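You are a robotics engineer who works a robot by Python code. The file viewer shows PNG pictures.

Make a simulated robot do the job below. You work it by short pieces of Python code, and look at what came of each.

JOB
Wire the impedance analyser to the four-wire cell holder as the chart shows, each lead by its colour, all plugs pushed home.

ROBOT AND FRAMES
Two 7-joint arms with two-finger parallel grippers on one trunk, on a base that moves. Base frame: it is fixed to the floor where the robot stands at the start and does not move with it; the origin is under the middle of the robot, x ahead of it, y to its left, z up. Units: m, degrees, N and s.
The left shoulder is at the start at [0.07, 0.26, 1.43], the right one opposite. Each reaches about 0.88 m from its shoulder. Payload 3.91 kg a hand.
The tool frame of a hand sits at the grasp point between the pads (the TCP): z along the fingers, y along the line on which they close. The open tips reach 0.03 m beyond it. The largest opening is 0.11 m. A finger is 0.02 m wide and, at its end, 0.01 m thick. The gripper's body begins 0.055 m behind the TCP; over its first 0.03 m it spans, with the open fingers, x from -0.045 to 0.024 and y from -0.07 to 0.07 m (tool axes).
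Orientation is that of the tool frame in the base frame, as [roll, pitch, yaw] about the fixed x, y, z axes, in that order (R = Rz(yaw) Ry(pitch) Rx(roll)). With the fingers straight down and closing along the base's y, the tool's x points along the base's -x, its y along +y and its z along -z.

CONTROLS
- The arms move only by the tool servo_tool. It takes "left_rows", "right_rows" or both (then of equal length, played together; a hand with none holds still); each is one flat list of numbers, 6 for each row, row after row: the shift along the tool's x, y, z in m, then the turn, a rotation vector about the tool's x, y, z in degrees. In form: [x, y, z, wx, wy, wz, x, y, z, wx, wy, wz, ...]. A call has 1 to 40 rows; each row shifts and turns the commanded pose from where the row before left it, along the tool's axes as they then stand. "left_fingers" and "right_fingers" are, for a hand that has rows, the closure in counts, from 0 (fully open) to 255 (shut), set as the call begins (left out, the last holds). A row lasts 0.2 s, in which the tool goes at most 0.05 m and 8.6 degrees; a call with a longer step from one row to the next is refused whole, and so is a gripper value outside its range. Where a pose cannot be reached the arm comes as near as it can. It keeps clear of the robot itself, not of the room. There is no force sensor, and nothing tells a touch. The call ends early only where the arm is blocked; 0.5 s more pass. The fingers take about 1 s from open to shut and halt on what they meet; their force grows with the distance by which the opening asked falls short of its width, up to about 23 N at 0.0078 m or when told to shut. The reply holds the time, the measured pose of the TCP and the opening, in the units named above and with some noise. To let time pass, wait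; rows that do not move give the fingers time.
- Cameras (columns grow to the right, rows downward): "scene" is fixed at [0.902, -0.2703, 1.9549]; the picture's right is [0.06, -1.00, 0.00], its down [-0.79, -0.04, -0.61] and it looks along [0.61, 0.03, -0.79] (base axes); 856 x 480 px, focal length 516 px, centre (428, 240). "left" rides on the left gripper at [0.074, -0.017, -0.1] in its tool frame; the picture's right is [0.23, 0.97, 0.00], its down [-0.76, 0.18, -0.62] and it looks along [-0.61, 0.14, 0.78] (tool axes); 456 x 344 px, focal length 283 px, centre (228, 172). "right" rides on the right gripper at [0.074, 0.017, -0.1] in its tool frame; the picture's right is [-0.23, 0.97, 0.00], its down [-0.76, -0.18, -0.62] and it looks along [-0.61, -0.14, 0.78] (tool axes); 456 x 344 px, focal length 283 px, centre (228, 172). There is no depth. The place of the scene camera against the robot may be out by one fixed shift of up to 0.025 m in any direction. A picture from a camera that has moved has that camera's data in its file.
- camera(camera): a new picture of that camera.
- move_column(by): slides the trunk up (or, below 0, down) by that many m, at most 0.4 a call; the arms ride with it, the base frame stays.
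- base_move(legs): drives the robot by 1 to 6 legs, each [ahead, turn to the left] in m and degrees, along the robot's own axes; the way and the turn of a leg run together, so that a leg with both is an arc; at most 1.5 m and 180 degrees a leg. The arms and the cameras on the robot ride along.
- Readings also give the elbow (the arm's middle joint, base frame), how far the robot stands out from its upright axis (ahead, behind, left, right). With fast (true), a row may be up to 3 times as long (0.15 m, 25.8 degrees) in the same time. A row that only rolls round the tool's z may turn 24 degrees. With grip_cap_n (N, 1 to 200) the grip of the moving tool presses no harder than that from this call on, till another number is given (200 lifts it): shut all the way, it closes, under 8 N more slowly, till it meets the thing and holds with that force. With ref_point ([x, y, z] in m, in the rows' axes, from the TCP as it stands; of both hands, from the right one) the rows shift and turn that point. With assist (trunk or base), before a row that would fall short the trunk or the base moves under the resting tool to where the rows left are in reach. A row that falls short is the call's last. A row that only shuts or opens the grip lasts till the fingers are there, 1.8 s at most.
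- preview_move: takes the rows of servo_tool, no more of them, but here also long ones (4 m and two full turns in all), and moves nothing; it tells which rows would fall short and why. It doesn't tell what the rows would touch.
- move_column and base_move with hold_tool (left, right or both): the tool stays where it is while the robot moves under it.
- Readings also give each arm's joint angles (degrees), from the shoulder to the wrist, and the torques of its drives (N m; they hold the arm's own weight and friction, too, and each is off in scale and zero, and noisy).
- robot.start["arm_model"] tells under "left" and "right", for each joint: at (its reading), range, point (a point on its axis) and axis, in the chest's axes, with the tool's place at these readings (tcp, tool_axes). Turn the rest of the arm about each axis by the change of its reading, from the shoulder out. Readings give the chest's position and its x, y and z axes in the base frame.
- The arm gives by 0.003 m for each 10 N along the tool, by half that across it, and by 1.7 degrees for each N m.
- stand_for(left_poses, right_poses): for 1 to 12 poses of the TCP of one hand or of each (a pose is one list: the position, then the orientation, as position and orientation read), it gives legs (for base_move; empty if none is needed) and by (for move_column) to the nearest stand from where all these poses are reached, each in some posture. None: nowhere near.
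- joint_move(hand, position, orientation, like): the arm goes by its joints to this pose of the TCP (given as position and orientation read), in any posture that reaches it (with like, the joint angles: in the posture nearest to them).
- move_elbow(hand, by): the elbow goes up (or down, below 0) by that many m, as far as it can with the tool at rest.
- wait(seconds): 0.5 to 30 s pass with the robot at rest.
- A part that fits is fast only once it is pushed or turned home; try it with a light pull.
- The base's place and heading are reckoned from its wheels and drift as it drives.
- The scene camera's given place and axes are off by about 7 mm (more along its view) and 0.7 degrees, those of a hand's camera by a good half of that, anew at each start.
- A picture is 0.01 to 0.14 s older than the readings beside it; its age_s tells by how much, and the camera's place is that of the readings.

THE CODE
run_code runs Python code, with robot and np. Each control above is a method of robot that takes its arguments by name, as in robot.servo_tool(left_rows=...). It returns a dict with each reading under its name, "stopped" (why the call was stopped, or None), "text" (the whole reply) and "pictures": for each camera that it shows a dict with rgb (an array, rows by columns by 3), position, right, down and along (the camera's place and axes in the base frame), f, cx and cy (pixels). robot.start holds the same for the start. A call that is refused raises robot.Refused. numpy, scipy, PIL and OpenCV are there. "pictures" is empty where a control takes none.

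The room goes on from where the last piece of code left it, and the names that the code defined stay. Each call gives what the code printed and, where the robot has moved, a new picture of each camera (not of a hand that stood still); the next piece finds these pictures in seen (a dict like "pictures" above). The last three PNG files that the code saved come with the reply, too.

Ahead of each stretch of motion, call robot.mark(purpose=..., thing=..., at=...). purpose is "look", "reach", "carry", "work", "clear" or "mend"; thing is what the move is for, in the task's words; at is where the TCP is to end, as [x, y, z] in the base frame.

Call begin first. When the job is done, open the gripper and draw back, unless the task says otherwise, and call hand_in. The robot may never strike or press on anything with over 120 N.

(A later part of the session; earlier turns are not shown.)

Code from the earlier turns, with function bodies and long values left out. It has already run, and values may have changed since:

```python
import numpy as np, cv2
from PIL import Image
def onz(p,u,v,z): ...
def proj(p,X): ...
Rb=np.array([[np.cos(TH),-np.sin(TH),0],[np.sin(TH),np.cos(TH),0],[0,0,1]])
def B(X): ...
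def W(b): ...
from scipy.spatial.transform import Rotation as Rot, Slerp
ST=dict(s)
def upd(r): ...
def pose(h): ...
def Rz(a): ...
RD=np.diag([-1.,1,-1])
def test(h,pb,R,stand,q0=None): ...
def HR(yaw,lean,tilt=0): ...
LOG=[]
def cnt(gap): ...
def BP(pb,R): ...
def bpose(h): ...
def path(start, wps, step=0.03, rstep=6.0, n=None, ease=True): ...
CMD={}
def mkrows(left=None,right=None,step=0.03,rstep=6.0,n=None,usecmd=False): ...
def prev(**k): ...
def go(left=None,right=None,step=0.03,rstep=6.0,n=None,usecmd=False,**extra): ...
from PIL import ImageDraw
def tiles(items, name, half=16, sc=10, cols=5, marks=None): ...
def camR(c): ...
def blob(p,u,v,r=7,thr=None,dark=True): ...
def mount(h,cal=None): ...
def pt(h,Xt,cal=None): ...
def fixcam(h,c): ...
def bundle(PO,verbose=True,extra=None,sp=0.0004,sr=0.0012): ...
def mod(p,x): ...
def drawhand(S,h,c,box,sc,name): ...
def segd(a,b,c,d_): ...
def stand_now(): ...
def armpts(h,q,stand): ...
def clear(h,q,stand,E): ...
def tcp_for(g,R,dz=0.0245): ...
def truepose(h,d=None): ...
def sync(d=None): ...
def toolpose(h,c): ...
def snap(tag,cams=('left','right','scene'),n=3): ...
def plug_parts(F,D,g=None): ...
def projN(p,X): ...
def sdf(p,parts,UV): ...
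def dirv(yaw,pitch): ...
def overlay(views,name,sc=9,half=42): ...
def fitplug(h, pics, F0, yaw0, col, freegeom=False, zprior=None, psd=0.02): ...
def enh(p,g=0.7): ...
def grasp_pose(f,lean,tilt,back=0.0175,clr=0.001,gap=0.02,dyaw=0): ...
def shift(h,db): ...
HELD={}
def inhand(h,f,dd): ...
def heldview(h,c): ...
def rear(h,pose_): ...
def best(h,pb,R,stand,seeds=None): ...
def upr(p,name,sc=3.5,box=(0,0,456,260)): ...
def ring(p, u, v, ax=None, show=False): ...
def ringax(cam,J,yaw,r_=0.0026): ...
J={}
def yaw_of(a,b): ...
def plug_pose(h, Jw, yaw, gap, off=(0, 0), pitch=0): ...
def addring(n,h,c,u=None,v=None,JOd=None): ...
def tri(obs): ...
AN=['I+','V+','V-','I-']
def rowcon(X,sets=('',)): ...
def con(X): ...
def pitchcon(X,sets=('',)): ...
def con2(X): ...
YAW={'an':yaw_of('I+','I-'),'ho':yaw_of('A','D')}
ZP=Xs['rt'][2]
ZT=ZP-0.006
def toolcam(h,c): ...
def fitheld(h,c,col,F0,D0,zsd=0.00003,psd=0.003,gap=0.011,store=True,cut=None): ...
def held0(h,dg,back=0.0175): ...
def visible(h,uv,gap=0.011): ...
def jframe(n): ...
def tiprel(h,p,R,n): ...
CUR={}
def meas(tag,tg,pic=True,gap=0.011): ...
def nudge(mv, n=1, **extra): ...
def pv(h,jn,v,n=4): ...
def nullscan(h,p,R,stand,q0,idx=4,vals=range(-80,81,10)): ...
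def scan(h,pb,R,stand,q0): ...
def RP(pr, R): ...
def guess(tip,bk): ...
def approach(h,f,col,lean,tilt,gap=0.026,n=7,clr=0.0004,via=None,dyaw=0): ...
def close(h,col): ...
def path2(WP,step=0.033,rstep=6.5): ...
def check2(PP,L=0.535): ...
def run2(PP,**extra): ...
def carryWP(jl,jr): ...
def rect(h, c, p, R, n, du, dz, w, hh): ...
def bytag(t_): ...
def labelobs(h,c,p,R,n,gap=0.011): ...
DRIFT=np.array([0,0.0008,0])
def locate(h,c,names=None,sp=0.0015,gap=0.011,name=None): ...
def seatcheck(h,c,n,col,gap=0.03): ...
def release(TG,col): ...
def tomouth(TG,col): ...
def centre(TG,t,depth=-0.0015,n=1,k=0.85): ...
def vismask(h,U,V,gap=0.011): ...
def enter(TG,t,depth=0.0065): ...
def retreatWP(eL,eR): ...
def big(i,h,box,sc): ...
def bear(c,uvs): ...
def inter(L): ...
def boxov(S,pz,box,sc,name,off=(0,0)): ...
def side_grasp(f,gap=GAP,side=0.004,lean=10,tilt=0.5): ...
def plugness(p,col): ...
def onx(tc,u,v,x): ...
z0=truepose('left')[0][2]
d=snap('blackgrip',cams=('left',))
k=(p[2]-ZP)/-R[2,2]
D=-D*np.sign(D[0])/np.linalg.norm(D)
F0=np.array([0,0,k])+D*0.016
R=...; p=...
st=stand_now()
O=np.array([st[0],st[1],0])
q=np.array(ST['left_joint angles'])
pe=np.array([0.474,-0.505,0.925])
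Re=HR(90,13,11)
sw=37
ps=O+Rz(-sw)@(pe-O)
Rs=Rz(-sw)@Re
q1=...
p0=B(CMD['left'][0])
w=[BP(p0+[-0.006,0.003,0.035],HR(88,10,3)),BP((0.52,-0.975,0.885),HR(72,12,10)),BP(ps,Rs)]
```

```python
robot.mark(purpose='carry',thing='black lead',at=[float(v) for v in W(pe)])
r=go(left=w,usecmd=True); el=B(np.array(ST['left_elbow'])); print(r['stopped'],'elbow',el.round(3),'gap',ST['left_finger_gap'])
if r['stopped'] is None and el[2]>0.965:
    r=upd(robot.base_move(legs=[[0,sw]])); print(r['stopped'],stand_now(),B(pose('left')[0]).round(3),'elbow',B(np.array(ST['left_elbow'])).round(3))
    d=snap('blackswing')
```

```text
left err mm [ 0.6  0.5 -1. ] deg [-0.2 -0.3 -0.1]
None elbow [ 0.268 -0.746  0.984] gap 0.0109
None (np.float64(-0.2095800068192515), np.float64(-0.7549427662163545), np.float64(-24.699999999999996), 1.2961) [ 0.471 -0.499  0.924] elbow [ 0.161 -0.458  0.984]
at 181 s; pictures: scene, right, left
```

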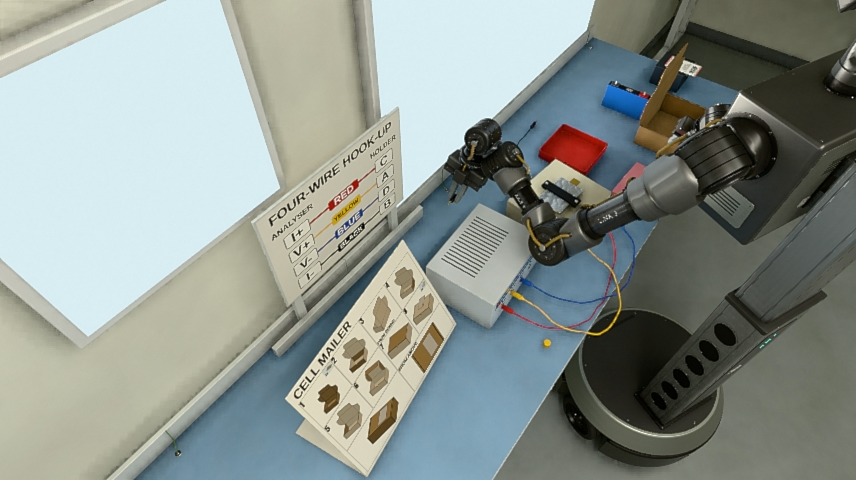

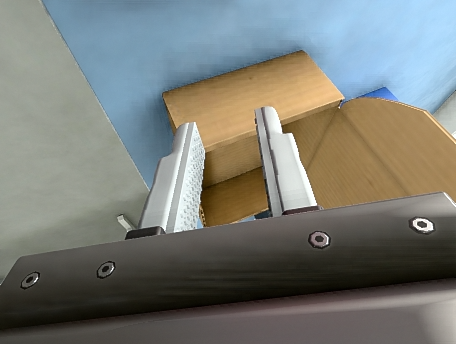

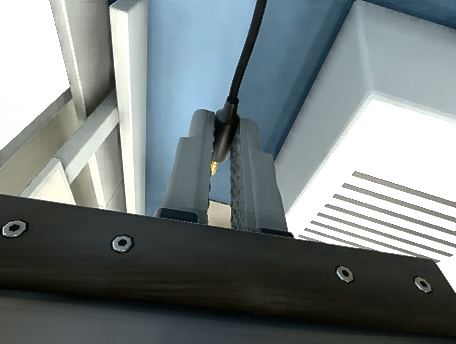

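```python
print(B(pose('right')[0]).round(3))
r=upd(robot.base_move(legs=[[0,12.3-stand_now()[2]]],hold_tool='left')); print(r['stopped'],stand_now())
d=snap('blackdrag'); sync()
for h in ('left','right'): print(h,B(CMD[h][0]).round(3),np.round(ST[h+'_joint angles']))
Image.fromarray(d['scene']['rgb'][90:210,460:620].astype(np.uint8)).resize((1280,960),Image.LANCZOS).save('a.png')
```

```text
[ 0.066 -1.097  0.9  ]
None (np.float64(-0.20672942608470923), np.float64(-0.7573581729058908), np.float64(13.100000000000009), 1.2961)
left [ 0.468 -0.49   0.923] [ 54. -10. -26.  43.  10. -89.  94.]
right [ 0.218 -0.858  0.899] [  19.   33.  -61.  132.    1. -108.  118.]
at 187 s; pictures: scene, right, left, a.png
```

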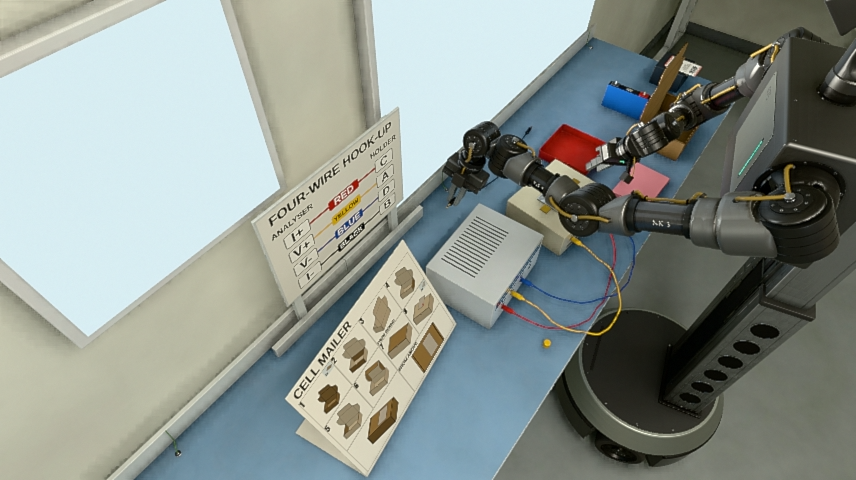

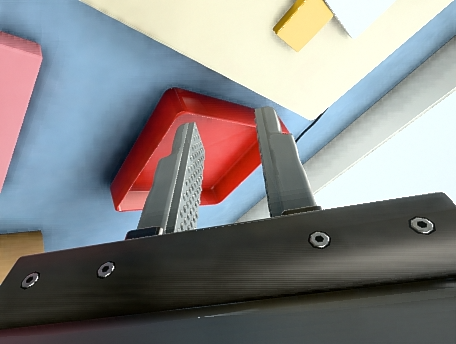

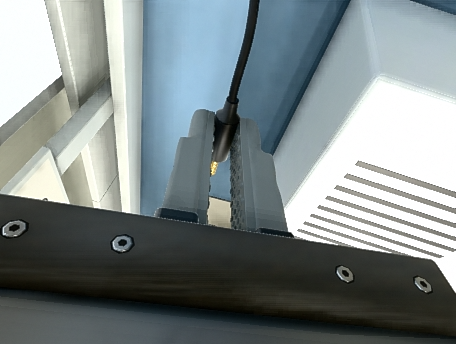

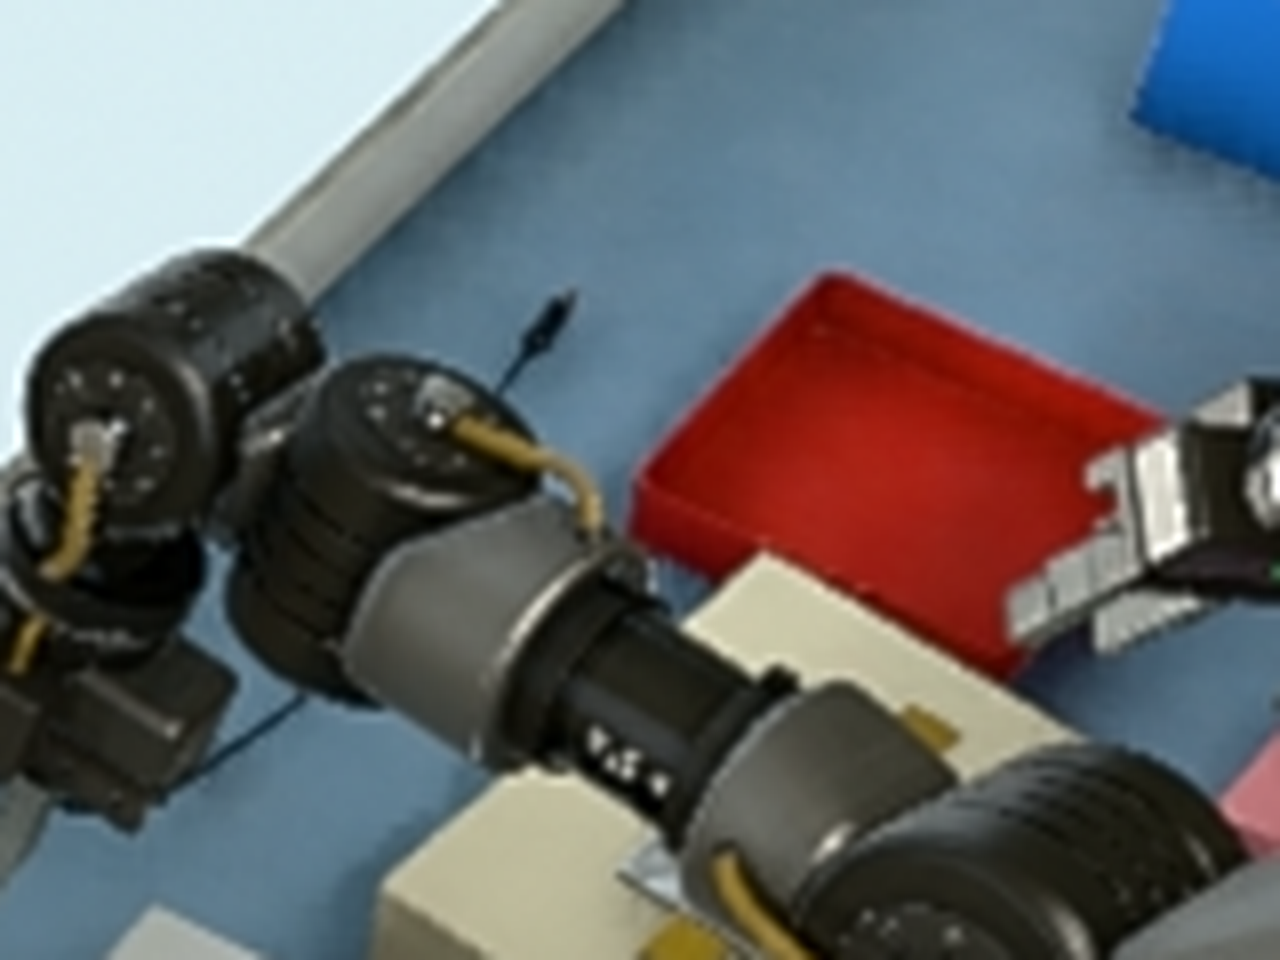

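```python
S=d['scene']; l0=[x for x in LOG if x['tag']=='blackturn'][0]['scene']
# scene offset from the left plug, whose place the hand camera gave
cen=np.array([0.581,-0.9665-0.014,ZP]); u=proj(l0,W(cen)); g=l0['rgb'].astype(float).sum(2)
u0,v0=int(u[0])-12,int(u[1])-12
Image.fromarray(l0['rgb'][v0:v0+24,u0:u0+24].astype(np.uint8)).resize((480,480),Image.BICUBIC).save('a.png'); print(u,u0,v0)
for uv in [(532,350),(562,302),(575,290),(500,392)]: print(B(onz(S,460+uv[0]/8,90+uv[1]/8,ZP)).round(4))
cr=fixcam('right',d['right'])
for uv in [(321,116),(308,128),(297,141)]: print('cable',B(onz(cr,uv[0],uv[1],ZT+0.003)).round(4))
```

```text
[506.8852 129.5655] 494 117
[ 0.5155 -1.0032  0.7656]
[ 0.5213 -1.0383  0.7656]
[ 0.5209 -1.0486  0.7656]
[ 0.5125 -0.9716  0.7656]
cable [ 0.5138 -0.8988  0.7626]
cable [ 0.5133 -0.9247  0.7626]
cable [ 0.5202 -0.9539  0.7626]
at 187 s; pictures: a.png
```

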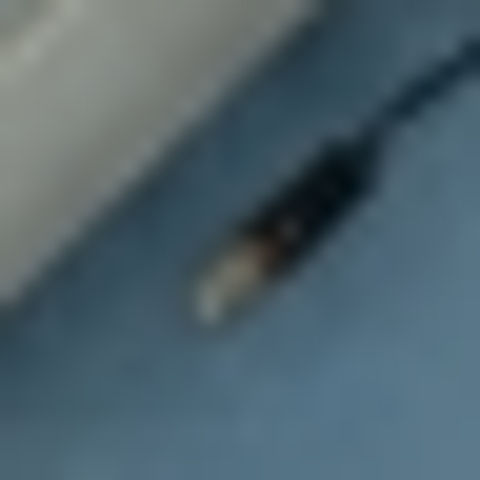

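```python
cenR=B(onz(S,528.4-2.6,130.6+2.0,ZP)); print(cenR)
fr=(cenR+dirv(np.radians(-83),0)*0.014,-83.0)
G=grasp_pose(fr,12,2,clr=0.0003); st=stand_now()
test('right',G[0],G[1],st,np.array(ST['right_joint angles']))
w=[BP((0.30,-0.895,0.915),HR(-58,15,20)),BP((0.41,-0.955,0.905),HR(-73,14,12)),BP(G[0]+[-0.004,0.014,0.085],HR(-83,12,3))]
kw,_=mkrows(right=w,usecmd=True); t_=robot.preview_move(**kw)['text']; print(len(kw['right_rows'])//6,t_)
if 'every row' in t_:
    robot.mark(purpose='reach',thing='black lead, other plug',at=[float(v) for v in W(G[0])])
    r=go(right=w,usecmd=True); print(r['stopped'])
    d=snap('blackhovR',cams=('right',))
    f=fitplug('right',[d['right']],fr[0],fr[1],'black',zprior=(ZP,0.00002),psd=0.002)
    overlay([(f[4][-1],W(f[0]),Rb@dirv(*f[3][3:5]))],'a.png',sc=7,half=70)
```

```text
[ 0.5205 -1.0068  0.7656]
plug at tool z 0.0268
right [ 44.  12.  -7.  39.  -8. -81. 102.] err 0.000 0.0 elb [ 0.21 -1.01  1.05] w5 [ 0.43 -0.98  0.99] w6 [ 0.51 -0.96  0.98]
13 every row is in reach
right err mm [ 0.9 -1.3  0.2] deg [ 0.3 -0.  -0. ]
None
right F [ 0.5216 -1.0258  0.7656] yaw -82.9 pitch 0.1 geom [16.08  6.09 27.9 ] dil [-1.48] rms 0.35
at 190 s; pictures: scene, right, a.png
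```

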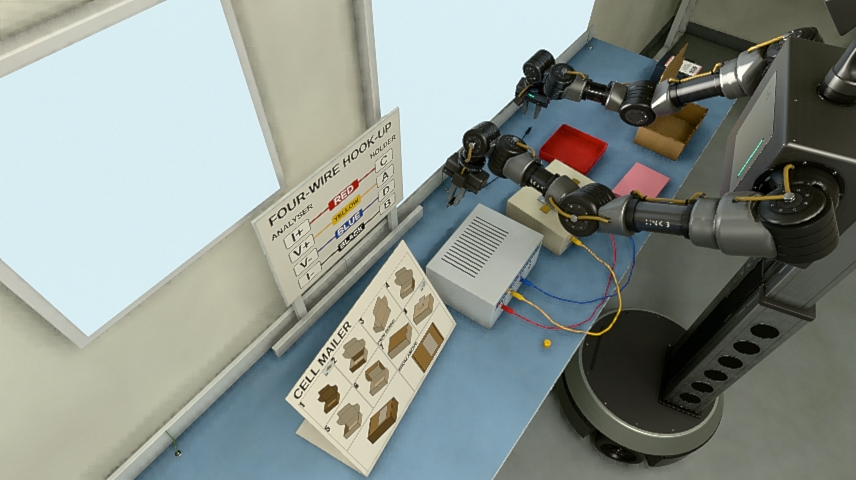

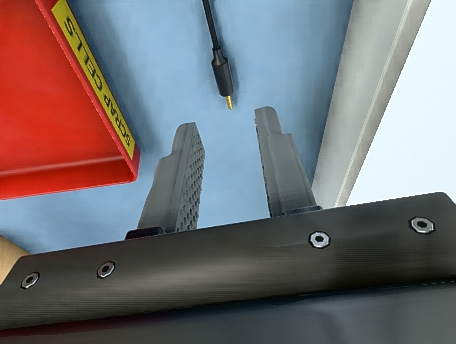

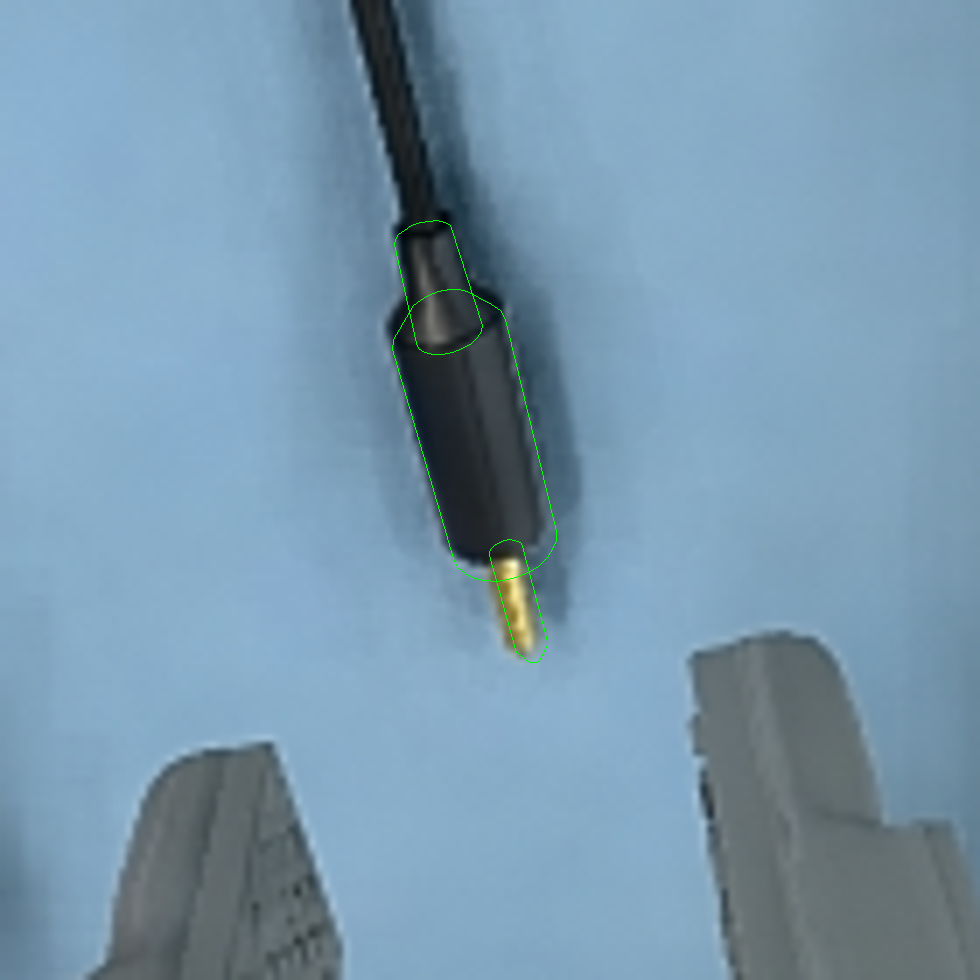

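```python
f=(np.array([0.5209,-1.0246,ZP]),-84.0)
G=grasp_pose(f,12,2,clr=0.0002); w=[BP(*G)]
kw,_=mkrows(right=w,n=7,usecmd=True); t_=robot.preview_move(**kw)['text']; print(t_)
if 'every row' in t_:
    r=go(right=w,n=7,usecmd=True,right_fingers=cnt(0.026)); print(r['stopped'])
    d=snap('blackatR',cams=('right',)); p,R=truepose('right'); print(B(p),G[0],ST['right_joint torques'])
    print('plug front in tool',(R.T@(W(f[0])-p)*1000).round(1))
    overlay([(fixcam('right',d['right']),W(f[0]),Rb@dirv(np.radians(f[1]),0))],'a.png',sc=8,half=56)
```

```text
plug at tool z 0.0267
every row is in reach
right err mm [-0.3  1.3  0.3] deg [ 0.3  0.  -0. ]
None
[ 0.5167 -1.0008  0.7923] [ 0.5176 -1.0017  0.7917] [31.94, 3.29, 2.0, 4.96, 0.3, -0.1, 0.16]
plug front in tool [-17.9   0.9  31.2]
at 192 s; pictures: scene, right, a.png
```

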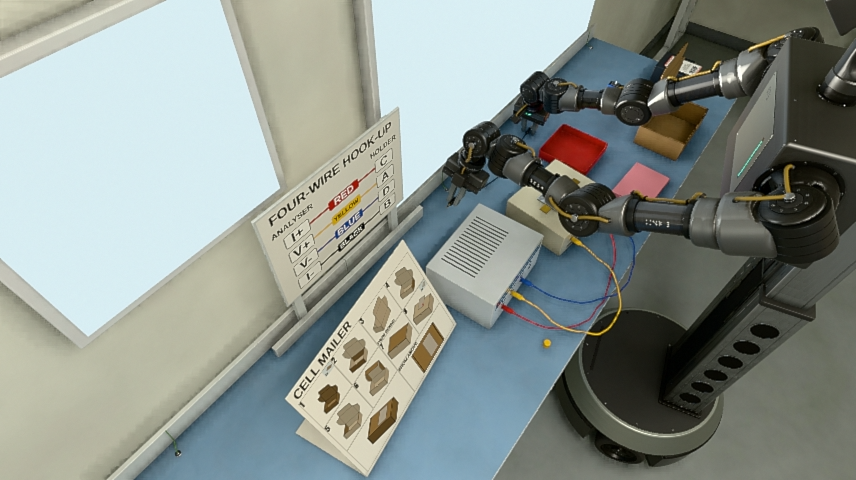

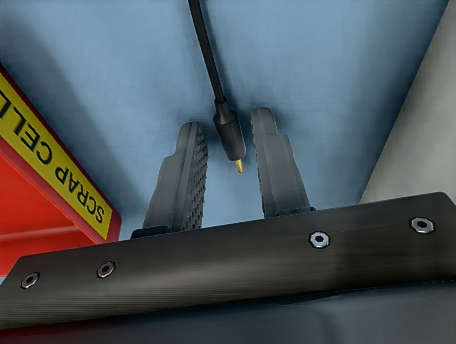

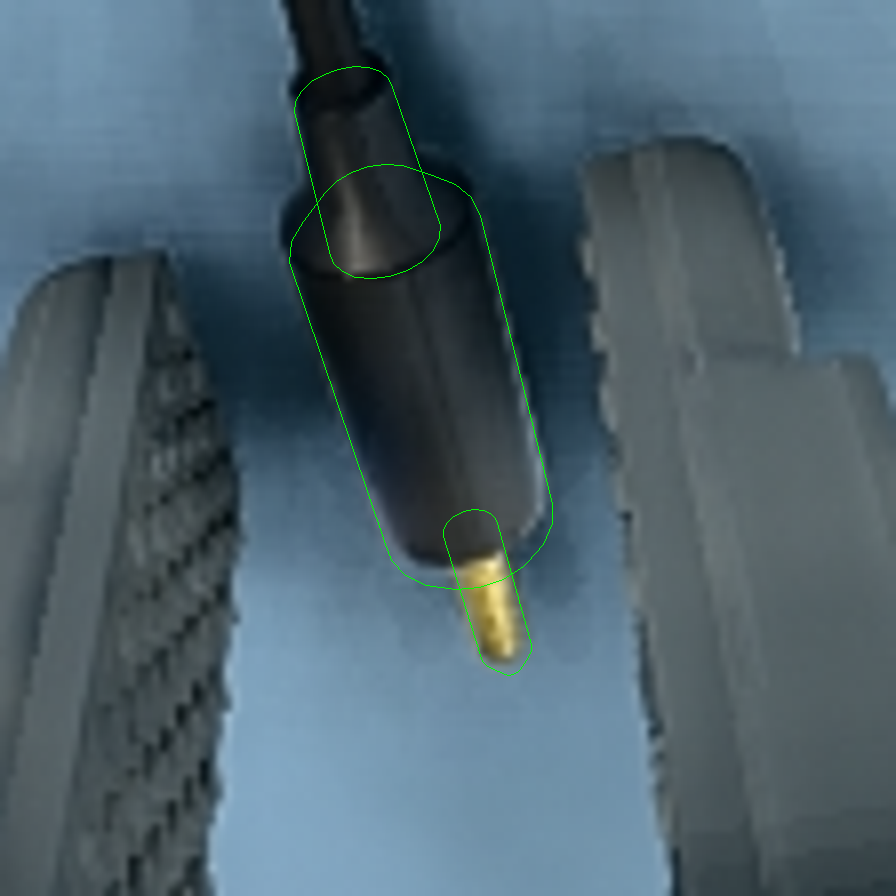

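```python
z0=truepose('right')[0][2]
r=upd(robot.servo_tool(right_rows=[0]*6,right_fingers=255)); d=snap('blackgripR',cams=('right','left'))
p,R=truepose('right'); print('gap',ST['right_finger_gap'],'z',z0.round(4),p[2].round(4)); p=p.copy(); p[2]=(p[2]+z0)/2
k=(p[2]-ZP)/-R[2,2]; D=np.array([-R[2,2],0,R[2,0]]); D=-D*np.sign(D[0])/np.linalg.norm(D); F0=np.array([0,0,k])+D*0.0168
HELD['right']=(F0,D); print(HELD)
overlay([(toolcam(h,d[h]),*HELD[h]) for h in ('left','right')],'a.png',sc=8,half=50)
```

```text
gap 0.0111 z 0.7923 0.7921
{'left': (array([-0.0157,  0.    ,  0.0292]), array([-0.9832, -0.    ,  0.1828])), 'right': (array([-0.0164,  0.    ,  0.0307]), array([-0.9775, -0.    ,  0.2111]))}
at 193 s; pictures: scene, right, a.png
```

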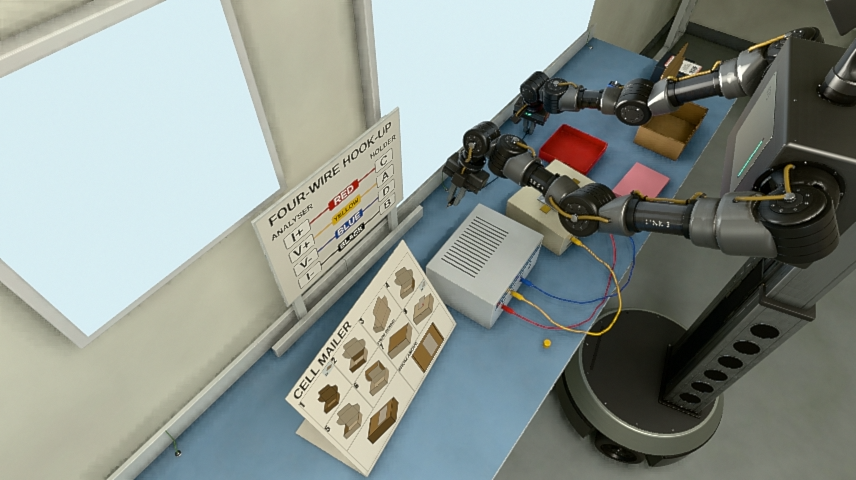

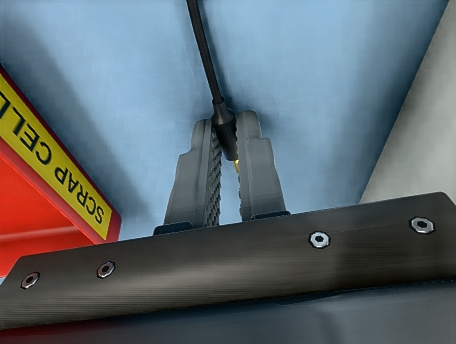

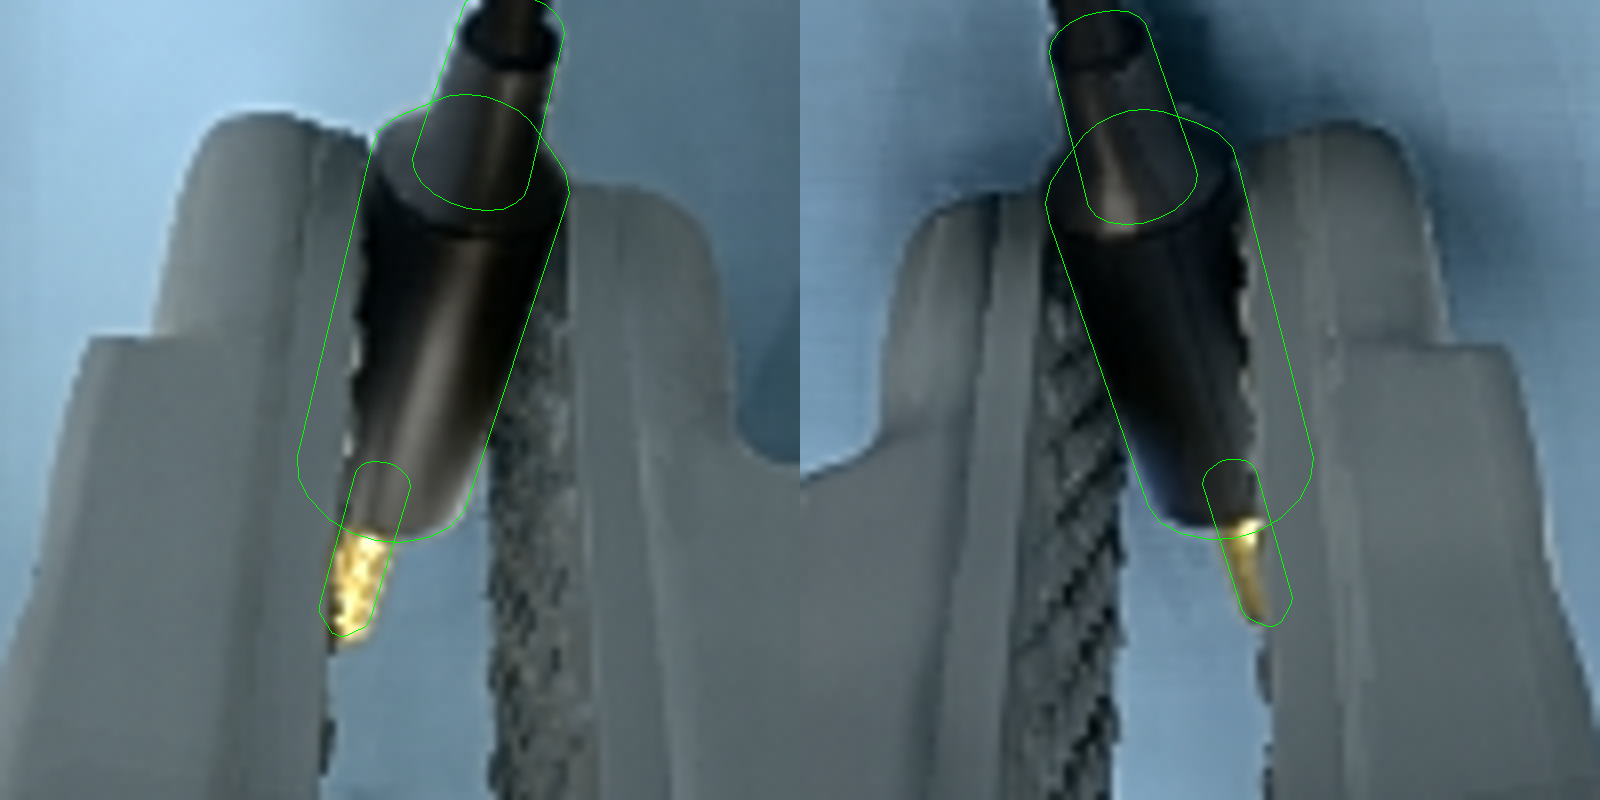

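```python
HELD['left']=(HELD['left'][0]+HELD['left'][1]*0.0003,HELD['left'][1]); HELD['right']=(HELD['right'][0]-HELD['right'][1]*0.0004,HELD['right'][1])
TG={'left':'I-','right':'B'}
WP=carryWP('I-','B')
robot.mark(purpose='carry',thing='black lead to jacks I- and B',at=[float(v) for v in WP['left'][-1][0]])
r=upd(robot.move_column(by=0.13)); print(r['stopped'],stand_now())
d=snap('blackup'); sync()
for h in ('left','right'): print(h,B(CMD[h][0]).round(3))
WP['right'][1]=(WP['right'][1][0],Rb@HR(-58,17,19)); WP['right'][2]=(WP['right'][2][0],Rb@HR(-20,28,14)); WP['right'][3]=(WP['right'][3][0]+Rb@np.array([0.005,0,-0.005]),Rb@HR(0,26,3))
WP['right'][4]=plug_pose('right',J['B'],YAW['ho'],0.03,(0,0.028),3)
for h in WP: print(h,[B(p).round(3).tolist() for p,R in WP[h]])
PP=path2(WP); kw=check2(PP,0.55)
print('span now',np.linalg.norm(rear('left',CMD['left'])-rear('right',CMD['right'])))
```

```text
None (np.float64(-0.20672942608470923), np.float64(-0.7573581729058908), np.float64(13.100000000000009), 1.4242)
left [ 0.468 -0.489  1.053]
right [ 0.517 -1.001  0.922]
left [[0.44, -0.45, 1.035], [0.32, -0.435, 1.03], [0.17, -0.43, 1.0], [0.118, -0.46, 0.935], [0.145, -0.493, 0.863]]
right [[0.45, -0.98, 1.01], [0.31, -0.968, 1.022], [0.138, -0.925, 0.995], [0.08, -0.769, 0.93], [0.099, -0.686, 0.857]]
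27 rows: every row is in reach
span/X/lowest 0.49/0.49/0.86 0.49/0.48/0.86 0.49/0.47/0.87 0.49/0.46/0.88 0.50/0.45/0.89 0.50/0.43/0.89 0.51/0.40/0.90 0.51/0.38/0.90 0.51/0.35/0.90 0.51/0.32/0.90 0.51/0.29/0.90 0.51/0.26/0.90 0.51/0.23/0.90 0.51/0.20/0.89 0.51/0.17/0.87 0.49/0.15/0.85 0.46/0.14/0.83 0.43/0.13/0.80 0.40/0.11/0.78 0.36/0.10/0.76 0.34/0.09/0.74 0.31/0.09/0.72 0.29/0.09/0.71 0.27/0.09/0.69 0.24/0.09/0.68 0.22/0.10/0.67 0.20/0.11/0.66
span now 0.4983091989098178
at 196 s; pictures: scene, right, left
```

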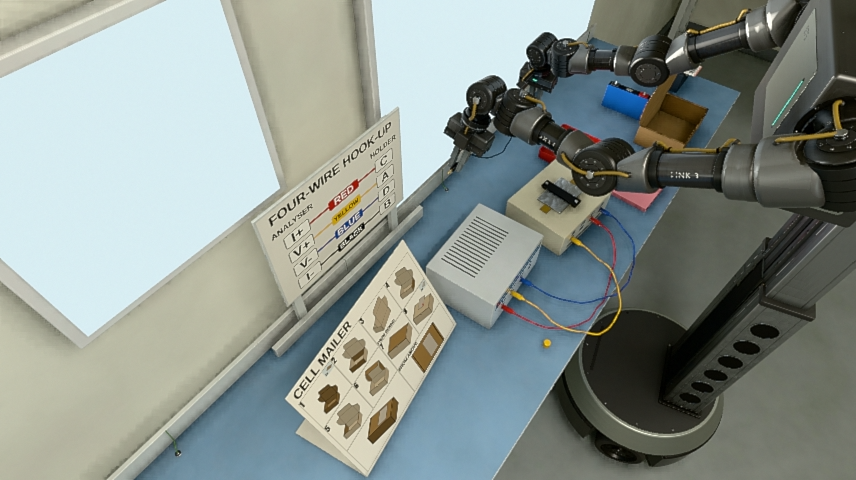

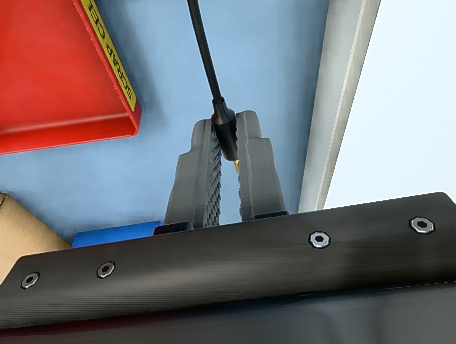

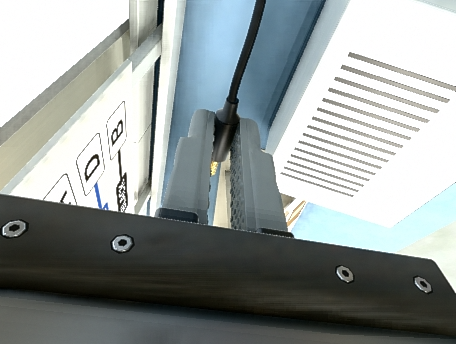

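```python
r=run2(PP); print(r['stopped'])
t=meas('blackpre',TG)
d=LOG[-1]
overlay([(toolcam(h,d[h]),*HELD[h]) for h in ('left','right')],'a.png',sc=8,half=50)
```

```text
left err mm [ 0.3  0.7 -0.8]
right err mm [-1.   1.   0.6]
None
left shift mm [0. 0. 0.] res []
left tip rel I- (in,left,up) mm [-35.09   1.27  34.78] angles yaw/pitch [0.03 2.85]
   torques [7.68, -0.93, -0.25, 8.84, 0.06, 0.38, -0.22] gap 0.0109
right shift mm [ 0.5  -1.43 -0.18] res [('tA', [-0.1, 0.2]), ('tD', [0.0, -0.2])]
right tip rel B (in,left,up) mm [-31.14   0.1   28.03] angles yaw/pitch [-0.05  2.86]
   torques [12.07, -8.09, 2.83, 6.17, 0.47, -0.22, 0.16] gap 0.0111
at 202 s; pictures: scene, right, left, c.png, a.png
```

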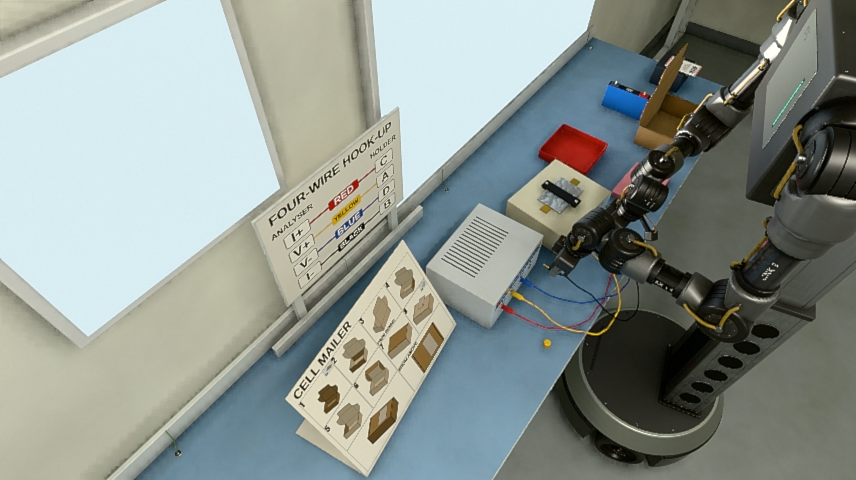

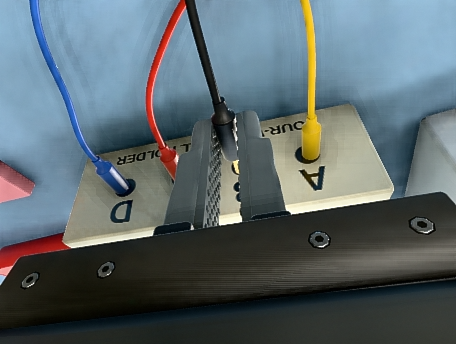

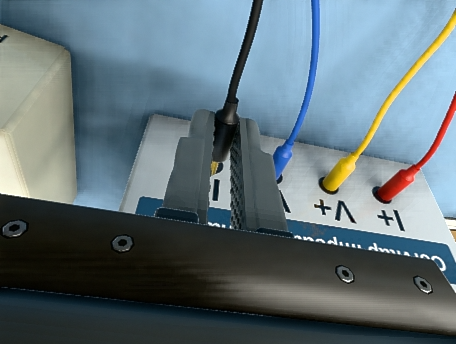

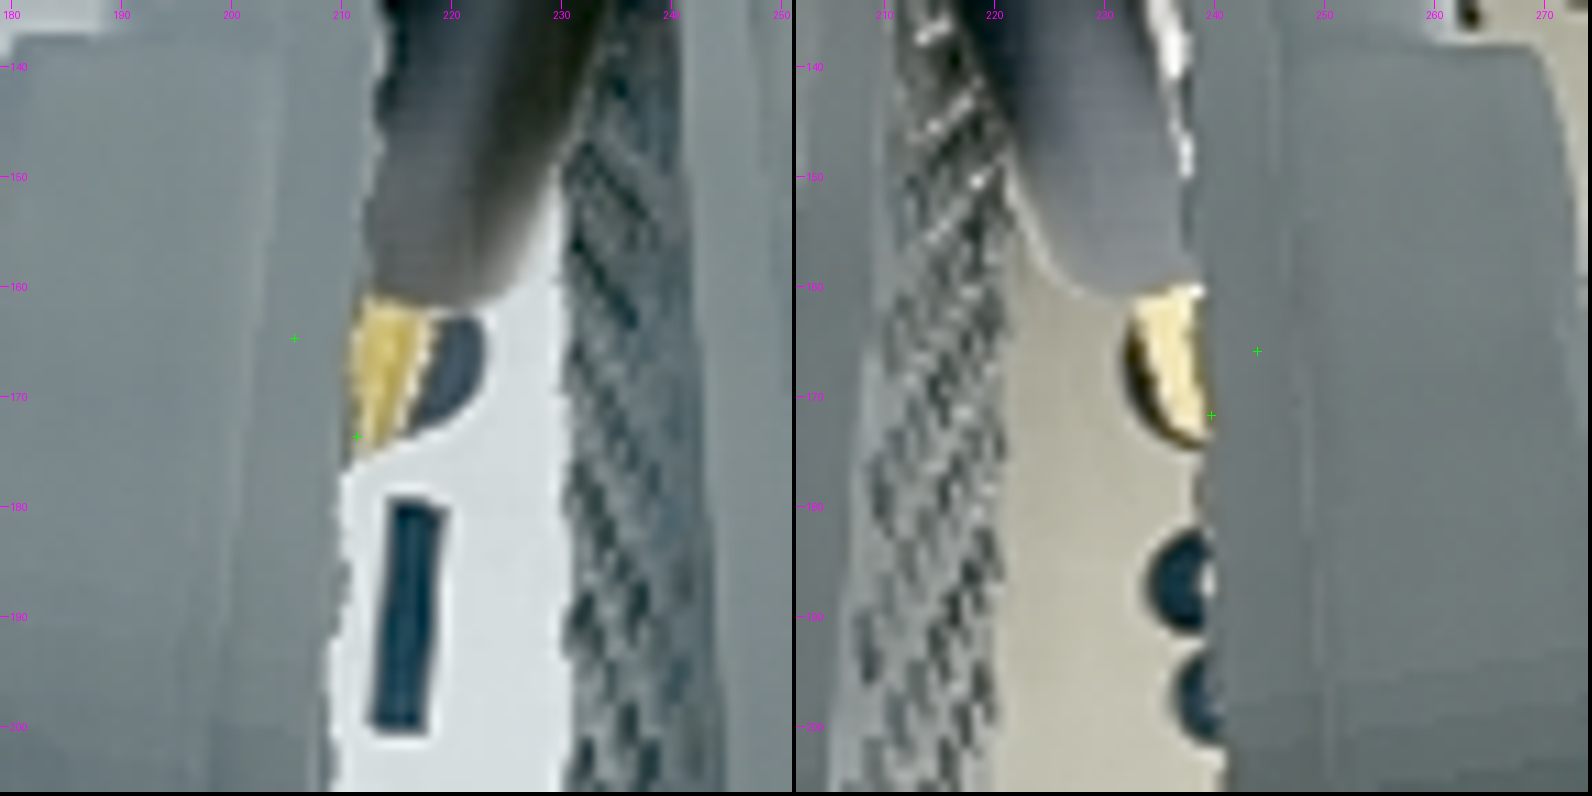

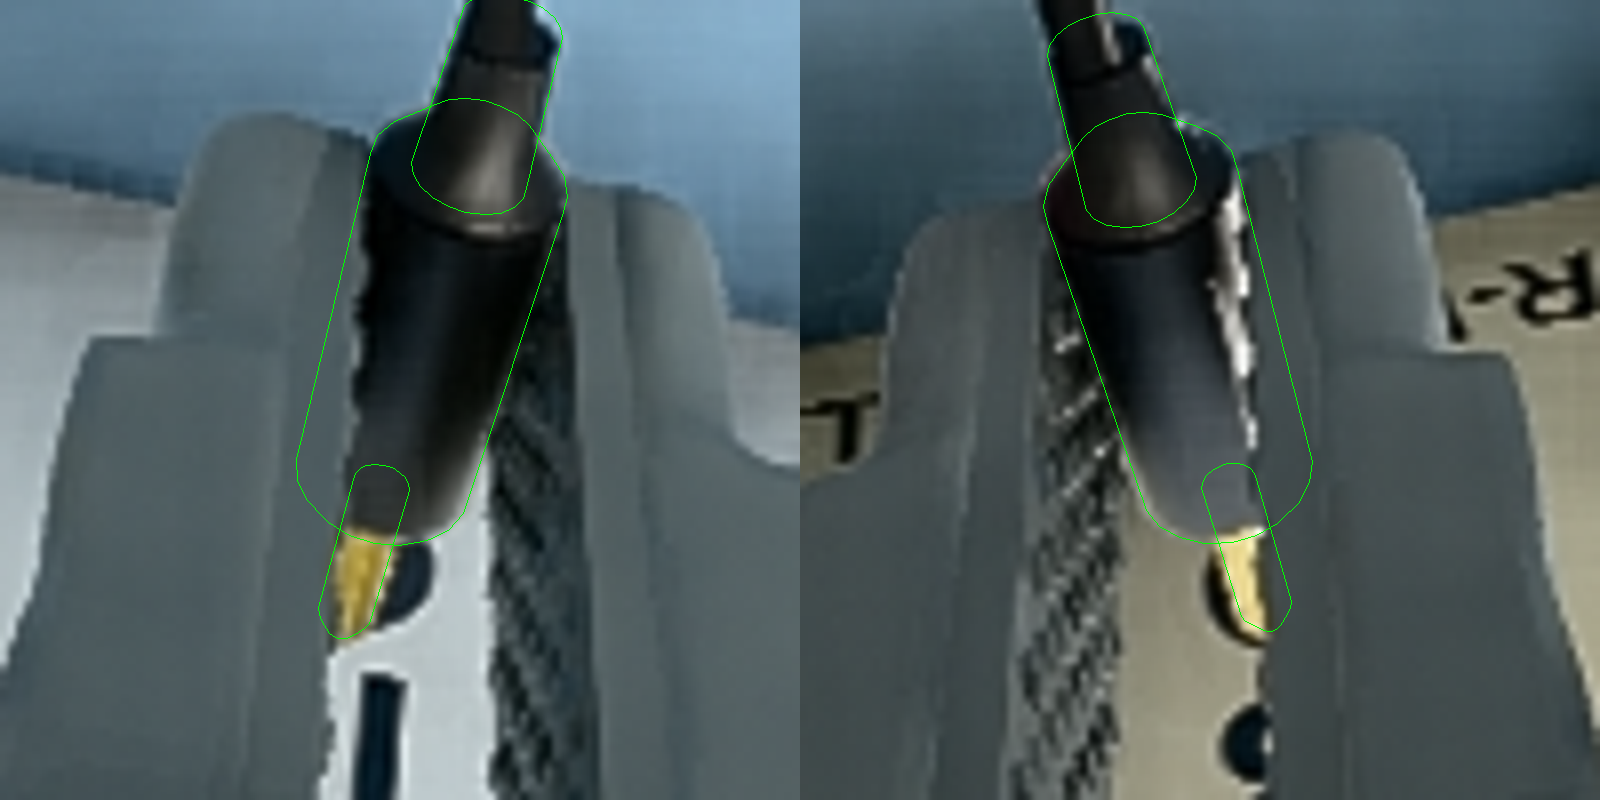

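```python
print(DRIFT)
c=d['left']; p,R=CUR['left']
im=Image.fromarray(c['rgb'].astype(np.uint8)).crop((110,100,456,280)).resize((346*4,180*4),Image.BICUBIC); dr=ImageDraw.Draw(im)
for n in AN:
    Q=jframe(n); U=np.array([pt('left',R.T@(J[n]+0.0075*(np.cos(a)*Q[:,1]+np.sin(a)*Q[:,2])-p)) for a in np.linspace(0,6.28,30)])
    dr.polygon([tuple(x) for x in (U-[110,100])*4],outline=(0,255,0))
im.save('a.png')
# has the analyser moved in the scene picture?
s0=[x for x in LOG if x['tag']=='plugstand'][0]['scene']['rgb'].astype(float); s1=robot.camera(camera='scene')['pictures']['scene']['rgb'].astype(float)
Image.fromarray(np.hstack([s0[190:340,415:560],s1[190:340,415:560]]).astype(np.uint8)).resize((1450,750),Image.BICUBIC).save('b.png')
for nm,(x0,y0,x1,y1) in {'analyser':(422,200,500,300),'holder':(503,156,560,215),'card':(290,300,420,440)}.items():
    print(nm,cv2.phaseCorrelate(s0[y0:y1,x0:x1].mean(2),s1[y0:y1,x0:x1].mean(2)))
```

```text
[0.     0.0008 0.    ]
analyser ((-0.022378723360958475, 0.04637126901719313), 0.9594301035327369)
holder ((0.09697671681781372, 0.04279305584165627), 0.9897405882009678)
card ((0.4911113165412786, -0.03446426206815545), 0.9967653870776207)
at 202 s; pictures: a.png, b.png
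```

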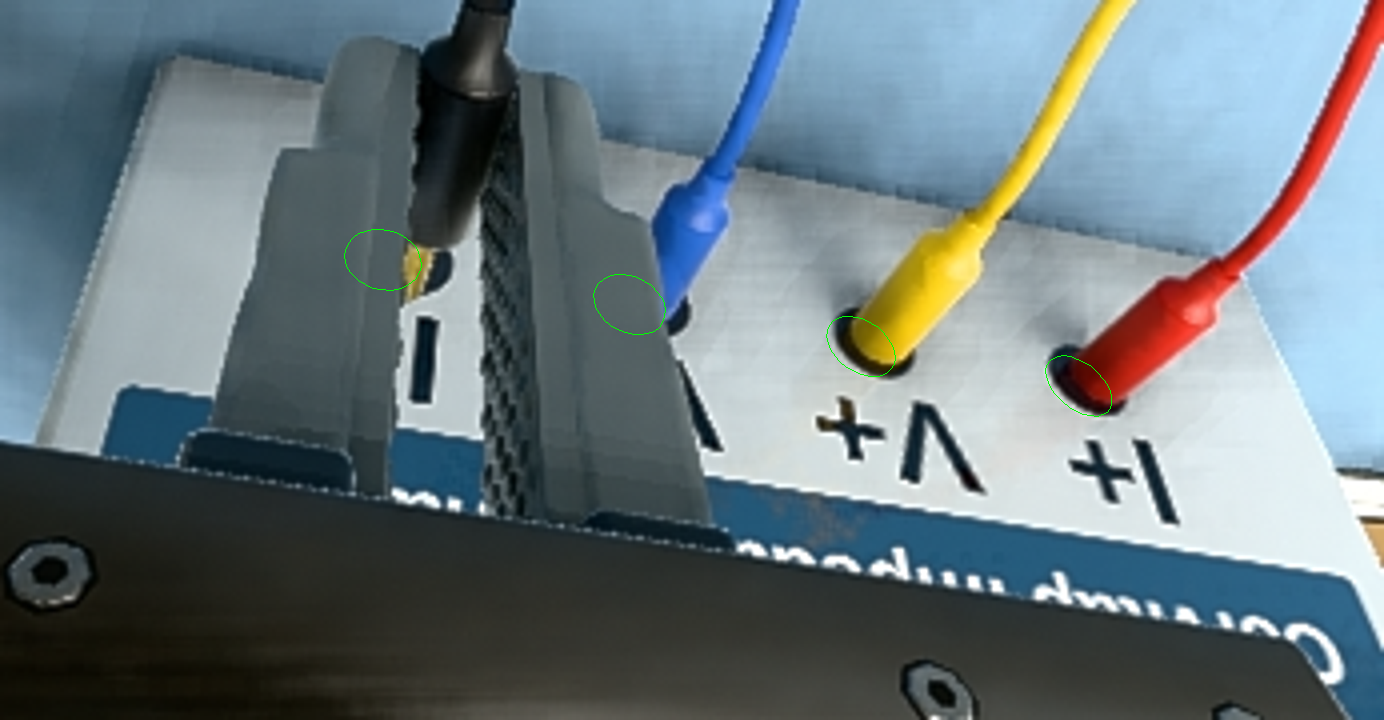

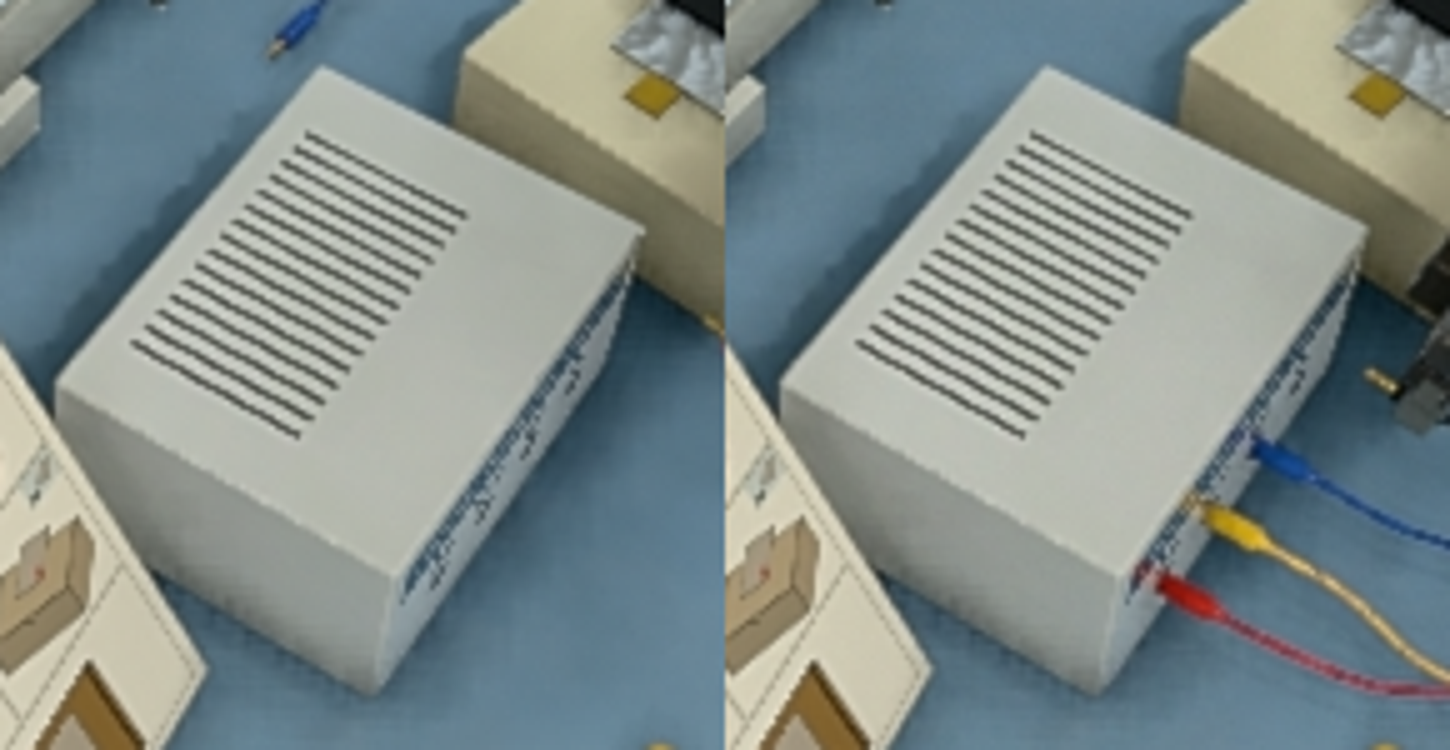

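```python
DRIFT_old=DRIFT.copy()
DRIFT=np.array([0.0005,-0.0013,0.0])
t=meas('blackpre2',TG)
d=LOG[-1]; c=d['left']; p,R=CUR['left']
im=Image.fromarray(c['rgb'].astype(np.uint8)).crop((110,100,456,280)).resize((346*4,180*4),Image.BICUBIC); dr=ImageDraw.Draw(im)
for n in AN:
    Q=jframe(n); U=np.array([pt('left',R.T@(J[n]+0.009*(np.cos(a)*Q[:,1]+np.sin(a)*Q[:,2])-p)) for a in np.linspace(0,6.28,30)])
    dr.polygon([tuple(x) for x in (U-[110,100])*4],outline=(0,255,0))
im.save('a.png')
for h in TG: print(h,'CUR-CMD',(Rb.T@(CUR[h][0]-CMD[h][0])*1000).round(2),'CUR-measured',(Rb.T@(CUR[h][0]-truepose(h)[0])*1000).round(2))
```

```text
left shift mm [ 1.94 -0.    0.18] res [('tI+', [-0.2, 0.1]), ('tV+', [0.2, 0.0])]
left tip rel I- (in,left,up) mm [-32.73  -0.98  34.97] angles yaw/pitch [-0.06  2.86]
   torques [7.68, -0.93, -0.25, 8.84, 0.06, 0.38, -0.22] gap 0.0109
right shift mm [ 0.05  0.6  -0.21] res [('tA', [0.0, 0.1]), ('tD', [0.0, -0.2])]
right tip rel B (in,left,up) mm [-31.08   0.05  28.  ] angles yaw/pitch [-0.04  2.86]
   torques [12.07, -8.09, 2.83, 6.17, 0.47, -0.22, 0.16] gap 0.0111
left CUR-CMD [ 2.37 -0.91  0.06] CUR-measured [ 2.44 -1.3   0.18]
right CUR-CMD [-1.01  0.16  0.1 ] CUR-measured [ 0.55 -0.7  -0.21]
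at 202 s; pictures: c.png, a.png
```

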